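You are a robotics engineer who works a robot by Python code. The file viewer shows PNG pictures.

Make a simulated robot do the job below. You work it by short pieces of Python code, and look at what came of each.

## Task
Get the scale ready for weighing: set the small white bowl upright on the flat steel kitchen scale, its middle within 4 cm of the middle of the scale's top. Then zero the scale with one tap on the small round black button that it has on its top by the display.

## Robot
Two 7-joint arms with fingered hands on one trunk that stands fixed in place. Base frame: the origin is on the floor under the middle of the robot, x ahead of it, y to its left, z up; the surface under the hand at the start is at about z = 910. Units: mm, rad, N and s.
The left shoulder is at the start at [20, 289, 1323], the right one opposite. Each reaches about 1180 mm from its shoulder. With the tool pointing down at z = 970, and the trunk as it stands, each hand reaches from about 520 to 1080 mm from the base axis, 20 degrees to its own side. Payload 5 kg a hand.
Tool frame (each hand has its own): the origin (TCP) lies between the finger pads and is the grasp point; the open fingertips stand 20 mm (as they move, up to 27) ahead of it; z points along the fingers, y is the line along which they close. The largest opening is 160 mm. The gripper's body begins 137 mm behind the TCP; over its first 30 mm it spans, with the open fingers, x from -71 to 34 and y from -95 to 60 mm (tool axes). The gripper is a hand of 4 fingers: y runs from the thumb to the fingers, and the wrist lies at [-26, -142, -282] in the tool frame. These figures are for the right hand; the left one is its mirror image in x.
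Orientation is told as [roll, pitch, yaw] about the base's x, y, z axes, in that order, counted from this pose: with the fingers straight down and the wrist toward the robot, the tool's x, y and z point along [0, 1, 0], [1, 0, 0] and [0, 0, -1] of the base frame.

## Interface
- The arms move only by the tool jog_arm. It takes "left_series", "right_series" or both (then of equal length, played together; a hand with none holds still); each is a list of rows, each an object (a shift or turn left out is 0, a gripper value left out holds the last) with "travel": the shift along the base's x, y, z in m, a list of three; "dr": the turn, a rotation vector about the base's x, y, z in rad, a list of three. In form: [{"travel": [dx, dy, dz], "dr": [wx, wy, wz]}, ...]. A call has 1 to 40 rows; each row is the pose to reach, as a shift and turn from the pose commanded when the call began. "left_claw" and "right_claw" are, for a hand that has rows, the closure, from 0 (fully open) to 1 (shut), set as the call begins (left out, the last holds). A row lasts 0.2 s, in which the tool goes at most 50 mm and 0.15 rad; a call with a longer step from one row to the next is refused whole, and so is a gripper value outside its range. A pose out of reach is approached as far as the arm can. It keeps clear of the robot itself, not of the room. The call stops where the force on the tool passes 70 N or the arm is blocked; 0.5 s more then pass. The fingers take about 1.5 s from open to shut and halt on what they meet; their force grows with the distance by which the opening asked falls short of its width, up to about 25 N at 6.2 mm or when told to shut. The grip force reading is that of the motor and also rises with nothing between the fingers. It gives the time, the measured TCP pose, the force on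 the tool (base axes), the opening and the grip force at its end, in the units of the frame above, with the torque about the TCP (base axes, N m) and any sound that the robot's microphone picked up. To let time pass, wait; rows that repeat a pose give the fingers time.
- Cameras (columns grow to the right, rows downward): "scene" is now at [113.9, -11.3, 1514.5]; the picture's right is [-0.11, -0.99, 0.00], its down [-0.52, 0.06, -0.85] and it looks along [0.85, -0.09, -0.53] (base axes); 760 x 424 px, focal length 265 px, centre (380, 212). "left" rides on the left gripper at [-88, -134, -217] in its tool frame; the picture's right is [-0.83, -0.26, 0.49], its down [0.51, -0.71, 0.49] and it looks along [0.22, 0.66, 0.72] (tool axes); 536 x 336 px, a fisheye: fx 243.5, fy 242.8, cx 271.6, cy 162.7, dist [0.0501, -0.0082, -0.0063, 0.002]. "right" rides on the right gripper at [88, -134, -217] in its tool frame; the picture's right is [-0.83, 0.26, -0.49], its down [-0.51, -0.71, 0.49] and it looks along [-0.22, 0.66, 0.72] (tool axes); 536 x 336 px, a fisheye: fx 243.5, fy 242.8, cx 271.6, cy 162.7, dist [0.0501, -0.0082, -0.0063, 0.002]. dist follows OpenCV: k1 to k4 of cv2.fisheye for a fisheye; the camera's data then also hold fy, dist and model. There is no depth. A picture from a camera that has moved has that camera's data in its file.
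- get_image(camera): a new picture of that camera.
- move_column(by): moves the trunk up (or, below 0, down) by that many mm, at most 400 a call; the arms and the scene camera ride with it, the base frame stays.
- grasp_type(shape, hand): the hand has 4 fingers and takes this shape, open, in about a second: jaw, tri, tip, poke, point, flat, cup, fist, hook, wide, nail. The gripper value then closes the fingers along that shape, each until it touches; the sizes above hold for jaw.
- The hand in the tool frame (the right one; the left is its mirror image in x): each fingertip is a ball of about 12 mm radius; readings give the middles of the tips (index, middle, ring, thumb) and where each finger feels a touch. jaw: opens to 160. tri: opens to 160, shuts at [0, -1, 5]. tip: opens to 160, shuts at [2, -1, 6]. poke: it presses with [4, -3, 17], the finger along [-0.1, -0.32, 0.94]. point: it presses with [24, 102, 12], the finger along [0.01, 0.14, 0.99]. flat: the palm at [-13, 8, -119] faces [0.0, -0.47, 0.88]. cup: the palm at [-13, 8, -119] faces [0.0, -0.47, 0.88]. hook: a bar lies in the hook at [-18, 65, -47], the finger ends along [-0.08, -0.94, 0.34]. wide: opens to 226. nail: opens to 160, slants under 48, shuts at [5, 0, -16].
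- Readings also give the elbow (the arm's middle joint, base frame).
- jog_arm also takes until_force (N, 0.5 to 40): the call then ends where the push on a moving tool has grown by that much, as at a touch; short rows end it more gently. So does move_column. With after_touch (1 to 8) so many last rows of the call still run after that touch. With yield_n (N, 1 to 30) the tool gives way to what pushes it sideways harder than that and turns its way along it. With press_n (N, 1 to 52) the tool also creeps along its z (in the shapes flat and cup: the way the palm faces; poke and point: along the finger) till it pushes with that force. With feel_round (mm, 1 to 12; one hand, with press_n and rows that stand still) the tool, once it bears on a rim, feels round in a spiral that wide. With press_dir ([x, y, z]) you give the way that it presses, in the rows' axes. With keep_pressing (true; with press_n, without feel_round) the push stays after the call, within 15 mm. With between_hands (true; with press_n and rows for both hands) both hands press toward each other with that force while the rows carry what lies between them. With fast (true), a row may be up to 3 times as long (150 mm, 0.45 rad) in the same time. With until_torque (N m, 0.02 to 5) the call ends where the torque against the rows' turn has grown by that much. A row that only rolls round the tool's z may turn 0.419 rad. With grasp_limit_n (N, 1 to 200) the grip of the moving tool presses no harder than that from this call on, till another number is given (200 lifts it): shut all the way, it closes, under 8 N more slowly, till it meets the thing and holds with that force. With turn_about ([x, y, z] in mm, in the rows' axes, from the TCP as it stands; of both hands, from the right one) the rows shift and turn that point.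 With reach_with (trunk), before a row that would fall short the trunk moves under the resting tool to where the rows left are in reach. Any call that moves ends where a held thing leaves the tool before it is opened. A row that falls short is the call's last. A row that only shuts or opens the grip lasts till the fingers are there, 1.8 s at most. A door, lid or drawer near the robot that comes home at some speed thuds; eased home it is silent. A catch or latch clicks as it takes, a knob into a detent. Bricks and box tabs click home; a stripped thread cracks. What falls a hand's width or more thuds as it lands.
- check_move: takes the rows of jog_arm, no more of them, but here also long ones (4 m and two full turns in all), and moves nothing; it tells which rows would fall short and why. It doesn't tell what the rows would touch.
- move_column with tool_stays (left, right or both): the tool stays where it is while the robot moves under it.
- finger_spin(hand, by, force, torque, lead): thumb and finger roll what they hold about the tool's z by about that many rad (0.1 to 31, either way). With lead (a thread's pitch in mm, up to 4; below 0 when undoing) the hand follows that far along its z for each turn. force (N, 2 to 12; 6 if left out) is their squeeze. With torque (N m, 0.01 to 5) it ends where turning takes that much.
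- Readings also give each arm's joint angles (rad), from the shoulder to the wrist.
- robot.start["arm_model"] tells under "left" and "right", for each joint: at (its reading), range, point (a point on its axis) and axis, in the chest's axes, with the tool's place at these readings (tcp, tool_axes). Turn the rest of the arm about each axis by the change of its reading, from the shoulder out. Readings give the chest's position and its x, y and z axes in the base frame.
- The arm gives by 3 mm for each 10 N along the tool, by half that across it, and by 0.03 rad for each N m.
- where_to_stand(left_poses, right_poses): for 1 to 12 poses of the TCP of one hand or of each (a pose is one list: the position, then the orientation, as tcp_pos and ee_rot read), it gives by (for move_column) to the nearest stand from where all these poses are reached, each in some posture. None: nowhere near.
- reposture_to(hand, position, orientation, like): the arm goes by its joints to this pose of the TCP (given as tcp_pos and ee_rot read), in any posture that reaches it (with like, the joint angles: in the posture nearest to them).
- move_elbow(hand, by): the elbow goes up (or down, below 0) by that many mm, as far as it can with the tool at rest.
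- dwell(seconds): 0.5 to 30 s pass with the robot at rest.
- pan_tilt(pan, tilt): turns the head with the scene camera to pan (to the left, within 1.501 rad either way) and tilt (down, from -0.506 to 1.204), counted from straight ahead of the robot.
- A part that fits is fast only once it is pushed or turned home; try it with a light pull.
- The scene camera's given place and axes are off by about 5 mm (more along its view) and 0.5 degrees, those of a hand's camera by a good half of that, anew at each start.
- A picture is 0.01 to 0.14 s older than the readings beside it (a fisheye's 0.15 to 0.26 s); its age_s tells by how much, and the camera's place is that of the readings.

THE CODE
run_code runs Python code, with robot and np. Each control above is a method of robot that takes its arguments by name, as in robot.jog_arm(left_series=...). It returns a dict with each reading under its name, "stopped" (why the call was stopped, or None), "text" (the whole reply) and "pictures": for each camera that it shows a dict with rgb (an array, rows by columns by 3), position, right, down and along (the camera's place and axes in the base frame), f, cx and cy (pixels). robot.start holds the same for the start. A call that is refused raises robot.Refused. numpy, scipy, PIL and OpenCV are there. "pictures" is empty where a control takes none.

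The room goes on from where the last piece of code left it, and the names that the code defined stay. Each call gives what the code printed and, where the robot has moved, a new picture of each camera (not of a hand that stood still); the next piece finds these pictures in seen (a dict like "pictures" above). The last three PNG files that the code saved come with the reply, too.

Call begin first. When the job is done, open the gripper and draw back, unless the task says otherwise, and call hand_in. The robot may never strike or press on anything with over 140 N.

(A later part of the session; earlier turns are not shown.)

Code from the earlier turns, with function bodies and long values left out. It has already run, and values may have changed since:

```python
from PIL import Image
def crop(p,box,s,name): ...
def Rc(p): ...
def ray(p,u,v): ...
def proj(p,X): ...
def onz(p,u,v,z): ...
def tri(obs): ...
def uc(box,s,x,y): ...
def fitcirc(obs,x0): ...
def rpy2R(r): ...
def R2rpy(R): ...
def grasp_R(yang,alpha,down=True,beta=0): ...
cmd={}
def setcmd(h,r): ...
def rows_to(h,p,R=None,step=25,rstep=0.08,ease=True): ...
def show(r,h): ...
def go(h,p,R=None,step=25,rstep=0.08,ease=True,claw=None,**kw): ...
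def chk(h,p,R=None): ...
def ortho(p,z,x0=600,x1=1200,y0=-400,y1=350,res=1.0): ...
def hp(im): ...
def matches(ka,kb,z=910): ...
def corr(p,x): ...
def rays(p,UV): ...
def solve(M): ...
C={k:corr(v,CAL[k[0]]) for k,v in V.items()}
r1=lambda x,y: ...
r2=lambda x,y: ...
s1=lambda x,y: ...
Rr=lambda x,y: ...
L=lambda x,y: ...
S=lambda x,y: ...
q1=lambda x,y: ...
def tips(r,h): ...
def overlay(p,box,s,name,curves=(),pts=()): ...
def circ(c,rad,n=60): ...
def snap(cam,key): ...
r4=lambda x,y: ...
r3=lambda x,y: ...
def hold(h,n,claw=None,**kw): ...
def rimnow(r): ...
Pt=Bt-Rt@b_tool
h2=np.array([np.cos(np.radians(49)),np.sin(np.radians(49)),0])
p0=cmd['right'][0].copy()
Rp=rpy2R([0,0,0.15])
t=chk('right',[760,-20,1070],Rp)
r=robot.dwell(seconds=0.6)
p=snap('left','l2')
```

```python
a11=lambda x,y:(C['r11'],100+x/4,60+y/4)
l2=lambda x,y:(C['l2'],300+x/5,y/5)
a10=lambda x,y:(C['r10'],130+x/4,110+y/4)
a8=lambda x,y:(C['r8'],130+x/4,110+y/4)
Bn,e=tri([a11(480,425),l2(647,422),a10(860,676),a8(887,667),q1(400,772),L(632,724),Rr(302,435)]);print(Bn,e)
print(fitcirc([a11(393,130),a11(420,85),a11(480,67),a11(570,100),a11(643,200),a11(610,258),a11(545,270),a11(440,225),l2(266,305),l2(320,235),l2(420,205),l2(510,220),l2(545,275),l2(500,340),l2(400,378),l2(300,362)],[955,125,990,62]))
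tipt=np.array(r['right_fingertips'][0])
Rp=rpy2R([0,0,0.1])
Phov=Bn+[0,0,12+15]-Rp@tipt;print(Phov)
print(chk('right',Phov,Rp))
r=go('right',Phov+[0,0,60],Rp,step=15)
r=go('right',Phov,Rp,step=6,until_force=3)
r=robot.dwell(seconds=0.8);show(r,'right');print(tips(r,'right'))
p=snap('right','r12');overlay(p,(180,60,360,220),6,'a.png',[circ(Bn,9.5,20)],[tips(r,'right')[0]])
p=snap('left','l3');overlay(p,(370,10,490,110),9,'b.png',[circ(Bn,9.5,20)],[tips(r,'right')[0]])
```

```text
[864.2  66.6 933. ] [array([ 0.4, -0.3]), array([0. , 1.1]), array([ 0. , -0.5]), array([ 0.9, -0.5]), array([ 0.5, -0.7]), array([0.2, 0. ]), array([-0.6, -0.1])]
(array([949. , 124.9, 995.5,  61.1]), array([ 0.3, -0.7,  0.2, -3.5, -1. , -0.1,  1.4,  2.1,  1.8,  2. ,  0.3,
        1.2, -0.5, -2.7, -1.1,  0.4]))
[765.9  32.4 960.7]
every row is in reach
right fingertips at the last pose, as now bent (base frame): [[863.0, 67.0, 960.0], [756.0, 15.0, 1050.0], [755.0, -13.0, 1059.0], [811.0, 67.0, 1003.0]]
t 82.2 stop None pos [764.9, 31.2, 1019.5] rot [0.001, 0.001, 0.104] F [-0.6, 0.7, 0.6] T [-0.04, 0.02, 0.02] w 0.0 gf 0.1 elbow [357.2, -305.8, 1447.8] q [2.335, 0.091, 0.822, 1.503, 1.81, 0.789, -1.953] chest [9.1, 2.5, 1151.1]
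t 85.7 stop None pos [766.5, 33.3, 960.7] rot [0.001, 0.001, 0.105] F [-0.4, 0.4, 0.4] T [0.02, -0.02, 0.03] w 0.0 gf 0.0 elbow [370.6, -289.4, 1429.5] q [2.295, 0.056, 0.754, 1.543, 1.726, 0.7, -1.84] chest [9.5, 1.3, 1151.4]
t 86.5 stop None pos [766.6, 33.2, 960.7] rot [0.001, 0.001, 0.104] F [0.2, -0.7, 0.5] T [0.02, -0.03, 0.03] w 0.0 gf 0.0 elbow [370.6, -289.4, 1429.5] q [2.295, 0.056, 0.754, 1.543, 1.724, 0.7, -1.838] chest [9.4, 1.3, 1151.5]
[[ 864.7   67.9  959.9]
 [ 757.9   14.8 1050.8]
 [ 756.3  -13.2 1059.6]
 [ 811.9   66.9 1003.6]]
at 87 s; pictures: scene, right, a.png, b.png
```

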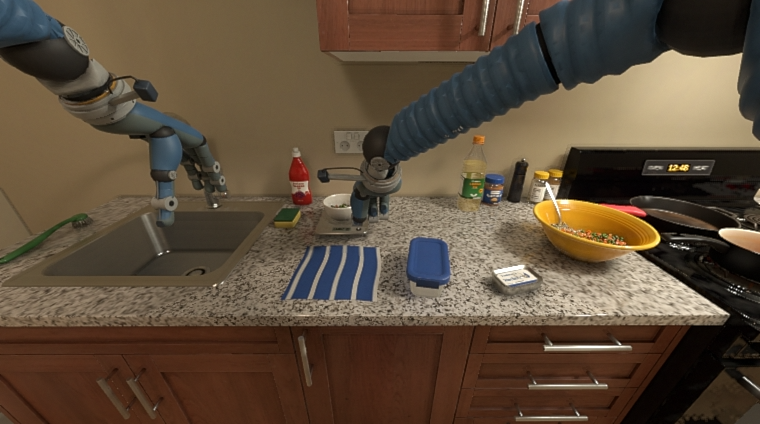

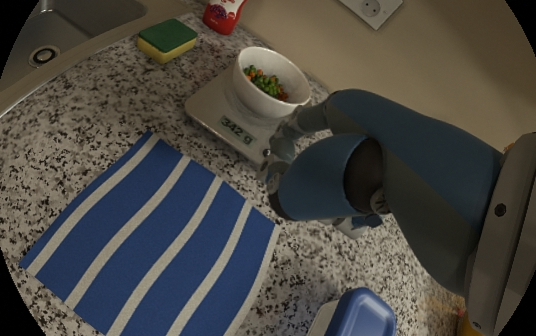

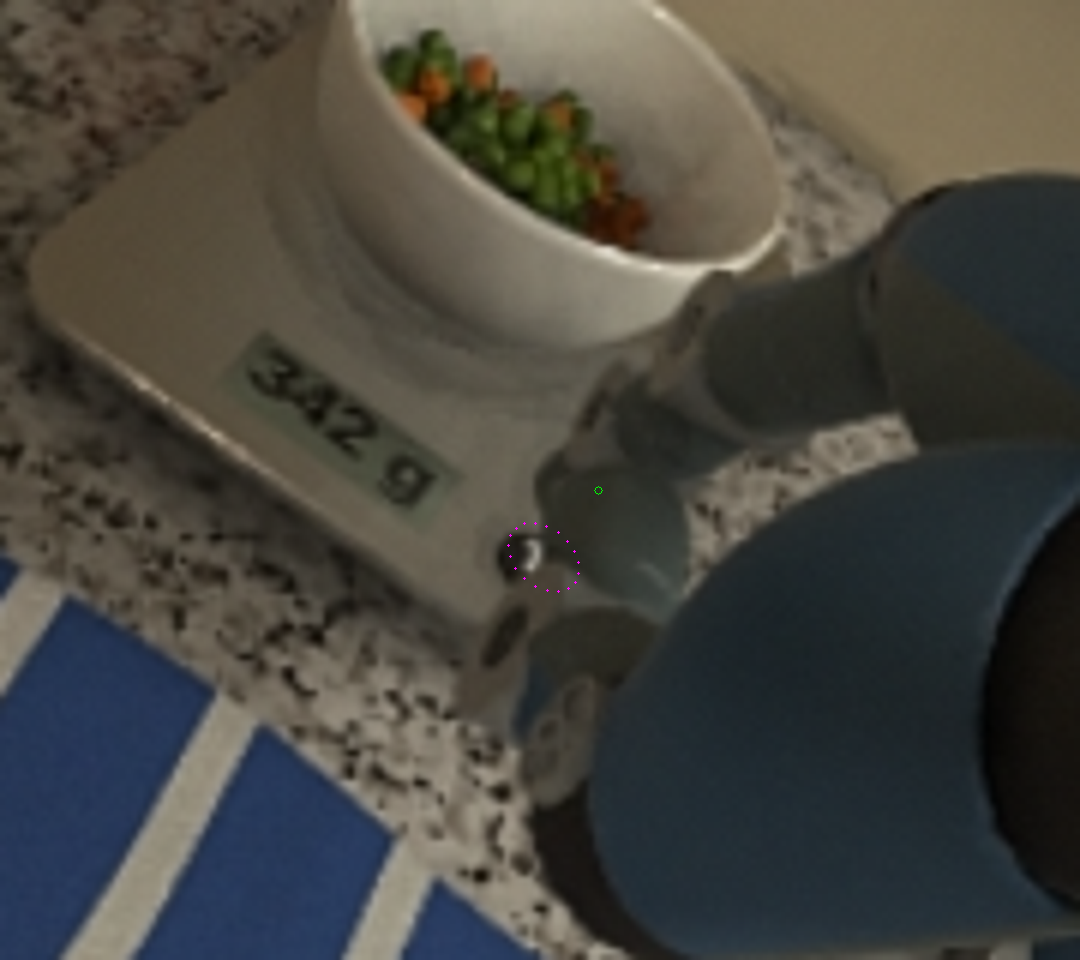

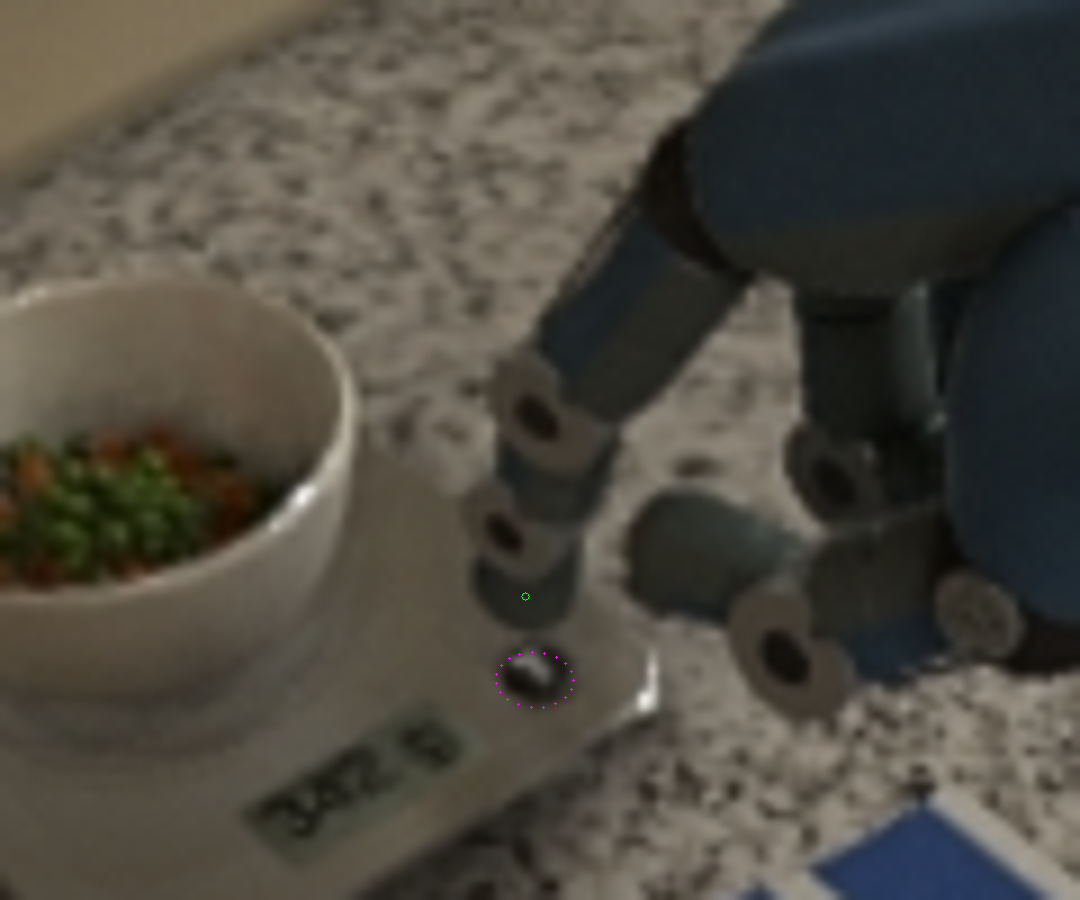

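```python
zs=[-3,-6,-9]+list(np.arange(-10.6,-25,-1.6))
zs+= [zs[-1]+12,zs[-1]+24,zs[-1]+32]
rows=[{'travel':[0,0,float(z)/1000],'dr':[0,0,0]} for z in zs]
r=robot.jog_arm(right_series=rows,until_force=4,after_touch=3);setcmd('right',r)
print(r['text'])
r=robot.dwell(seconds=1.5)
p=snap('right','r13');crop(p,(170,40,350,220),6,'a.png')
p=snap('left','l4');crop(p,(330,10,490,130),7,'b.png')
```

```text
t: 90.8
left_tcp_pos: [677.3, 421.3, 1111.8]
left_ee_rot: [-0.001, 0.002, 0.002]
left_contact_force: [-0.2, -0.1, -0.2]
left_wrist_torque: [0.01, -0.02, -0.01]
left_grip_width: 159.3
left_grip_force: 0.1
left_shape: jaw
left_fingertips: [[-11.1, 91.0, 4.9], [18.7, 92.3, 6.4], [47.8, 92.8, 0.4], [-0.1, -93.6, 2.8]]
left_joint angles: [2.904, 0.178, -0.204, 1.817, 0.113, -0.426, -0.37]
left_elbow: [158.9, 373.4, 1568.6]
right_tcp_pos: [766.2, 33.6, 969.2]
right_ee_rot: [0.001, 0.001, 0.104]
right_contact_force: [1.0, 0.5, 0.0]
right_wrist_torque: [-0.01, 0.03, 0.01]
right_grip_width: 0.0
right_grip_force: 0.0
right_shape: point
right_fingertips: [[24.2, 99.6, 0.1], [-17.3, -10.7, -90.1], [-45.0, -15.2, -98.9], [28.9, 48.5, -42.9]]
right_joint angles: [2.306, 0.056, 0.757, 1.538, 1.747, 0.705, -1.857]
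right_elbow: [368.1, -293.5, 1434.0]
right joints allow a turn about the tool's z of: [1.571, -0.698]
trunk travel left (down, up): [-155.0, 535.0]
chest position: [8.7, 1.9, 1151.9]
chest axes: [[1.0, 0.0, -0.0075], [0.0, 1.0, -0.0021], [0.0075, 0.0021, 1.0]]
head pan, tilt: [0.0, 0.45]
heard: click
at 92 s; pictures: scene, right, a.png, b.png
```

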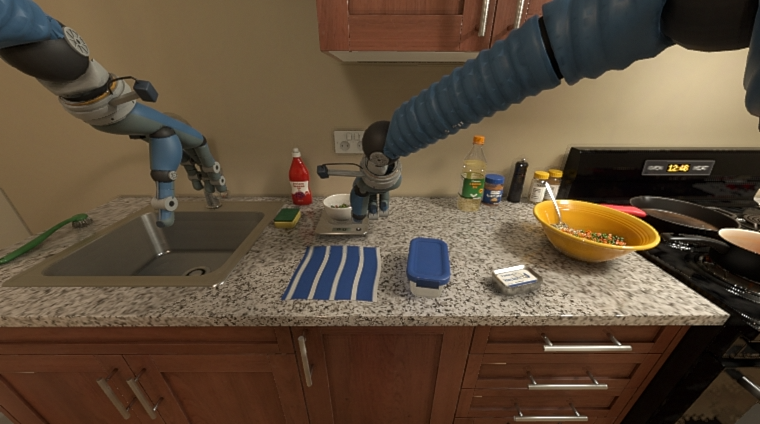

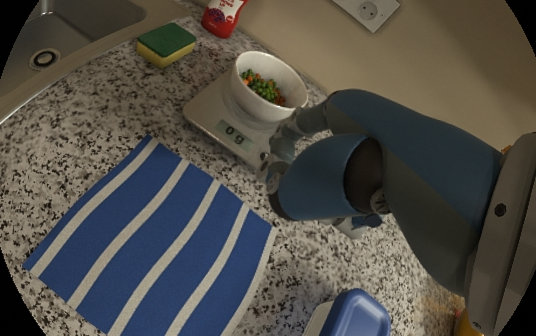

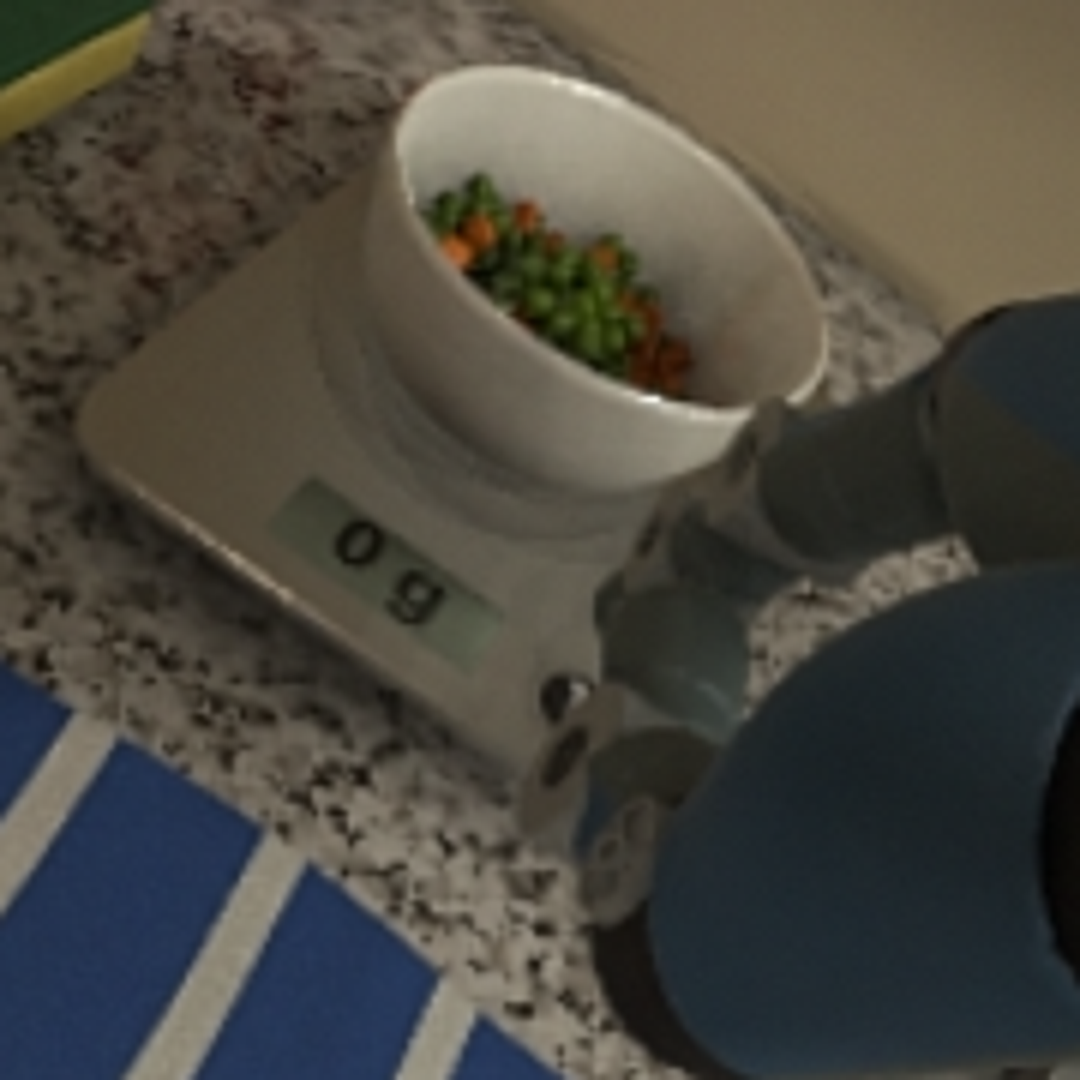

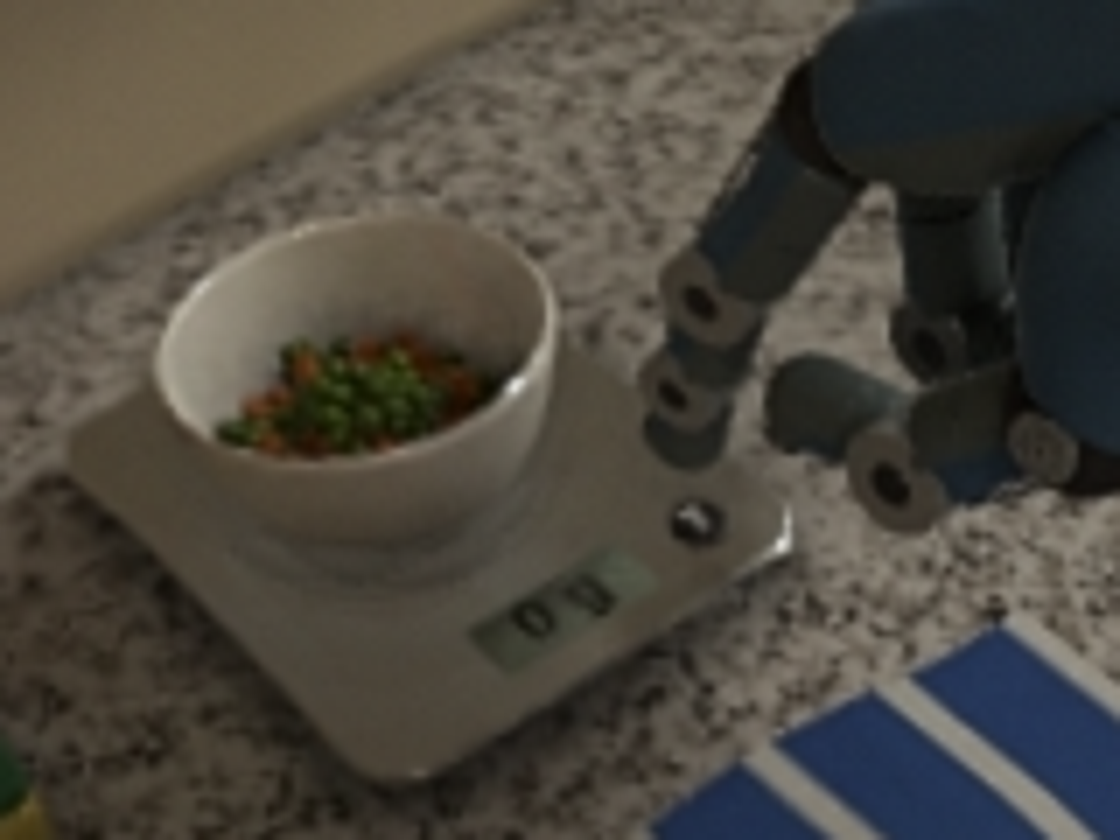

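```python
r=go('right',cmd['right'][0]+[-10,-5,80],step=20)
r=go('right',[760,-170,1130],rpy2R([0,0,0]),step=25)
r=robot.grasp_type(shape='jaw',hand='right')
r=hold('right',4,claw=0.0,grasp_limit_n=200)
r=robot.dwell(seconds=3)
p=snap('right','r14');snap('left','l5');snap('scene','s5')
ctr=np.array([951,122,930.])
sq=np.vstack([np.linspace(a,b,25) for a,b in [([842,37,930],[1060,37,930]),([1060,37,930],[1060,207,930]),([1060,207,930],[842,207,930]),([842,207,930],[842,37,930])]])
overlay(p,(60,30,300,190),5,'a.png',[circ([954,125,990],62.4),sq])
overlay(C['l5'],(320,10,470,140),7,'b.png',[circ([954,125,990],62.4),sq])
Image.fromarray(np.hstack([ortho(C['r0'],912.6),ortho(C['r14'],912.6)])).save('c.png')
```

```text
t 94.3 stop None pos [755.4, 27.1, 1047.8] rot [0.003, 0.001, 0.104] F [-1.2, 0.1, 0.2] T [0.0, 0.01, 0.0] w 0.0 gf 0.2 elbow [347.9, -315.9, 1459.7] q [2.374, 0.115, 0.843, 1.518, 1.84, 0.82, -1.981] chest [8.6, 1.8, 1151.9]
t 97.4 stop None pos [759.1, -170.7, 1129.9] rot [0.003, 0.003, 0.0] F [0.1, 0.8, -1.3] T [-0.01, 0.01, 0.0] w 0.0 gf 0.1 elbow [285.7, -455.0, 1475.5] q [2.512, 0.431, 0.78, 1.599, 1.885, 0.92, -2.189] chest [9.1, 0.6, 1151.2]
t 99.3 stop None pos [759.2, -170.8, 1129.9] rot [0.001, 0.003, 0.0] F [-1.0, -0.2, -0.2] T [-0.03, 0.01, 0.01] w 150.4 gf 0.1 elbow [283.6, -453.6, 1475.5] q [2.512, 0.429, 0.778, 1.597, 1.885, 0.92, -2.189] chest [9.0, 0.7, 1151.2]
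at 102 s; pictures: scene, right, a.png, b.png, c.png
```

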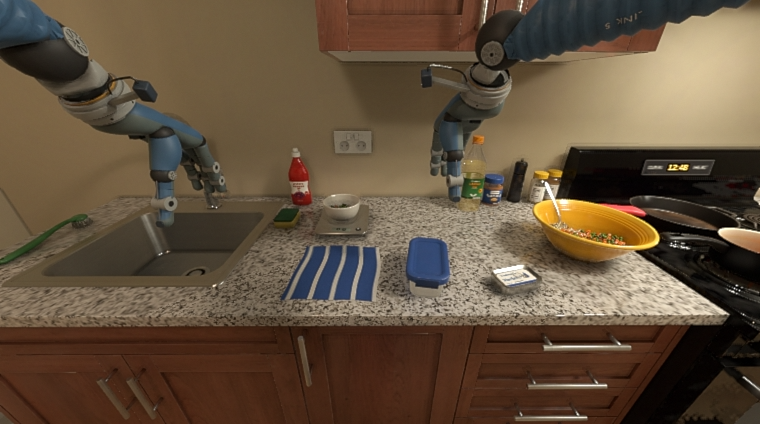

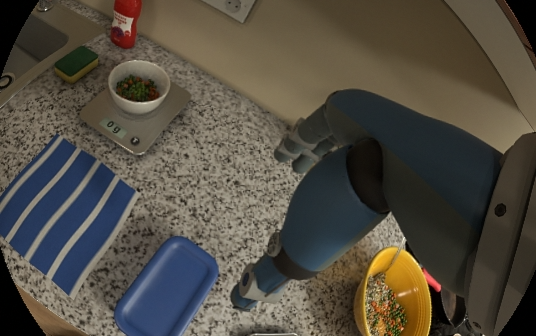

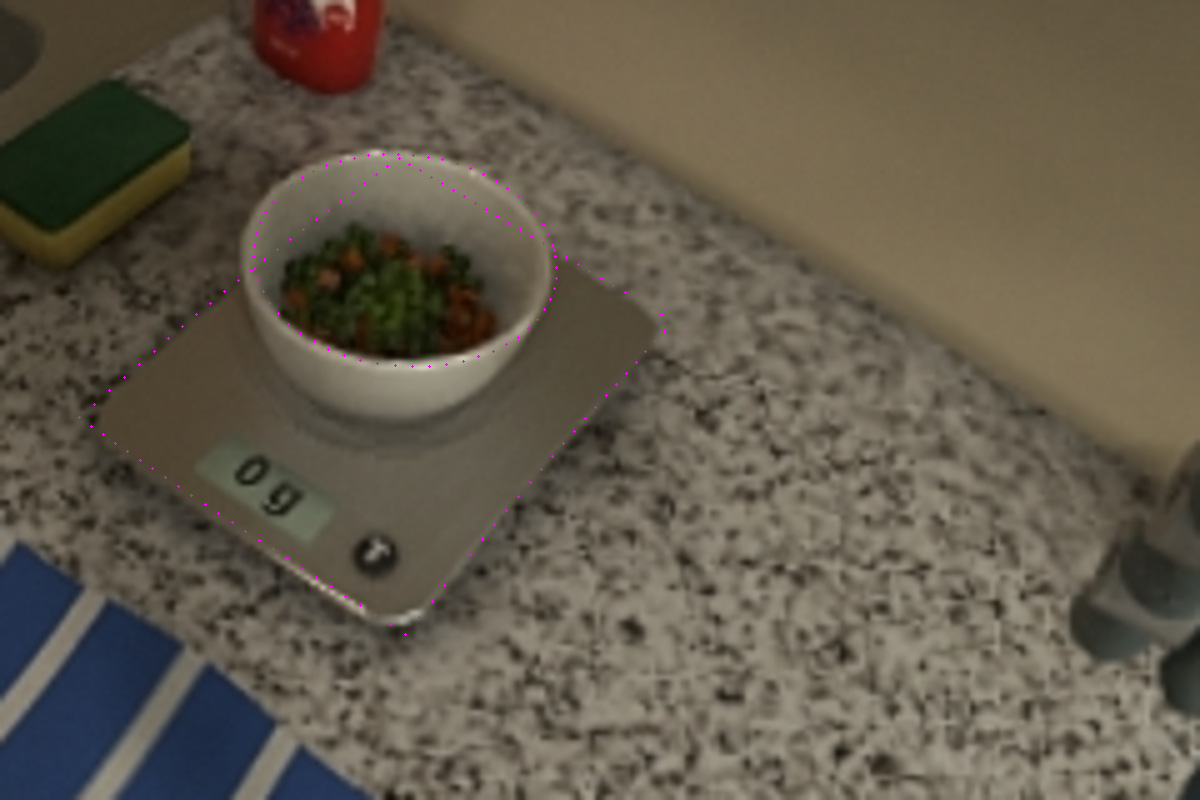

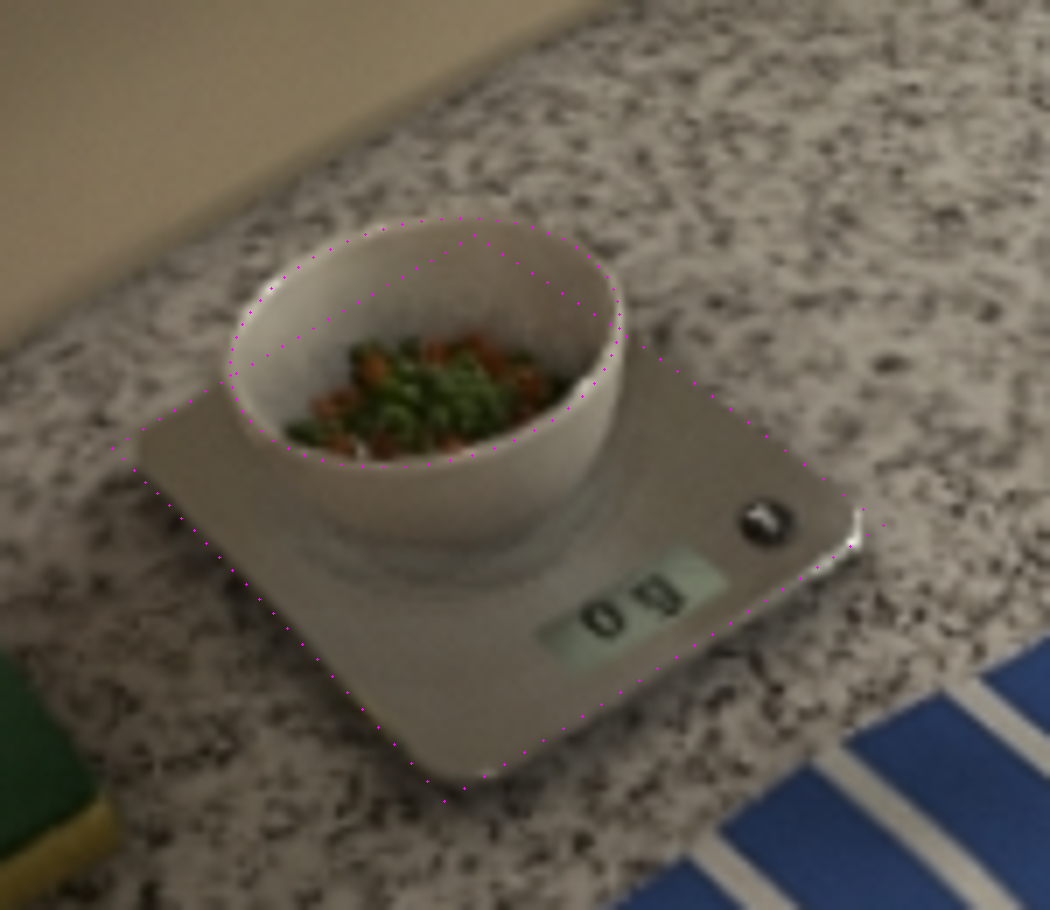

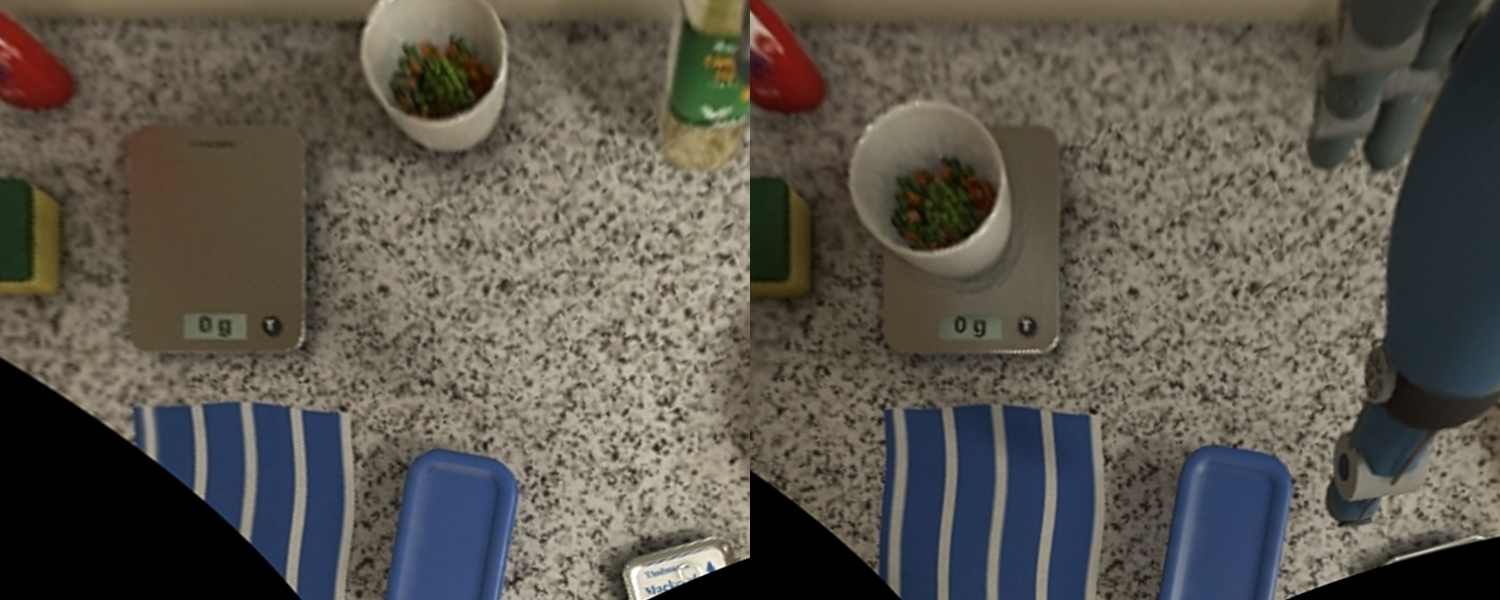

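Request:
hand_in()

```text
Handed in.
```

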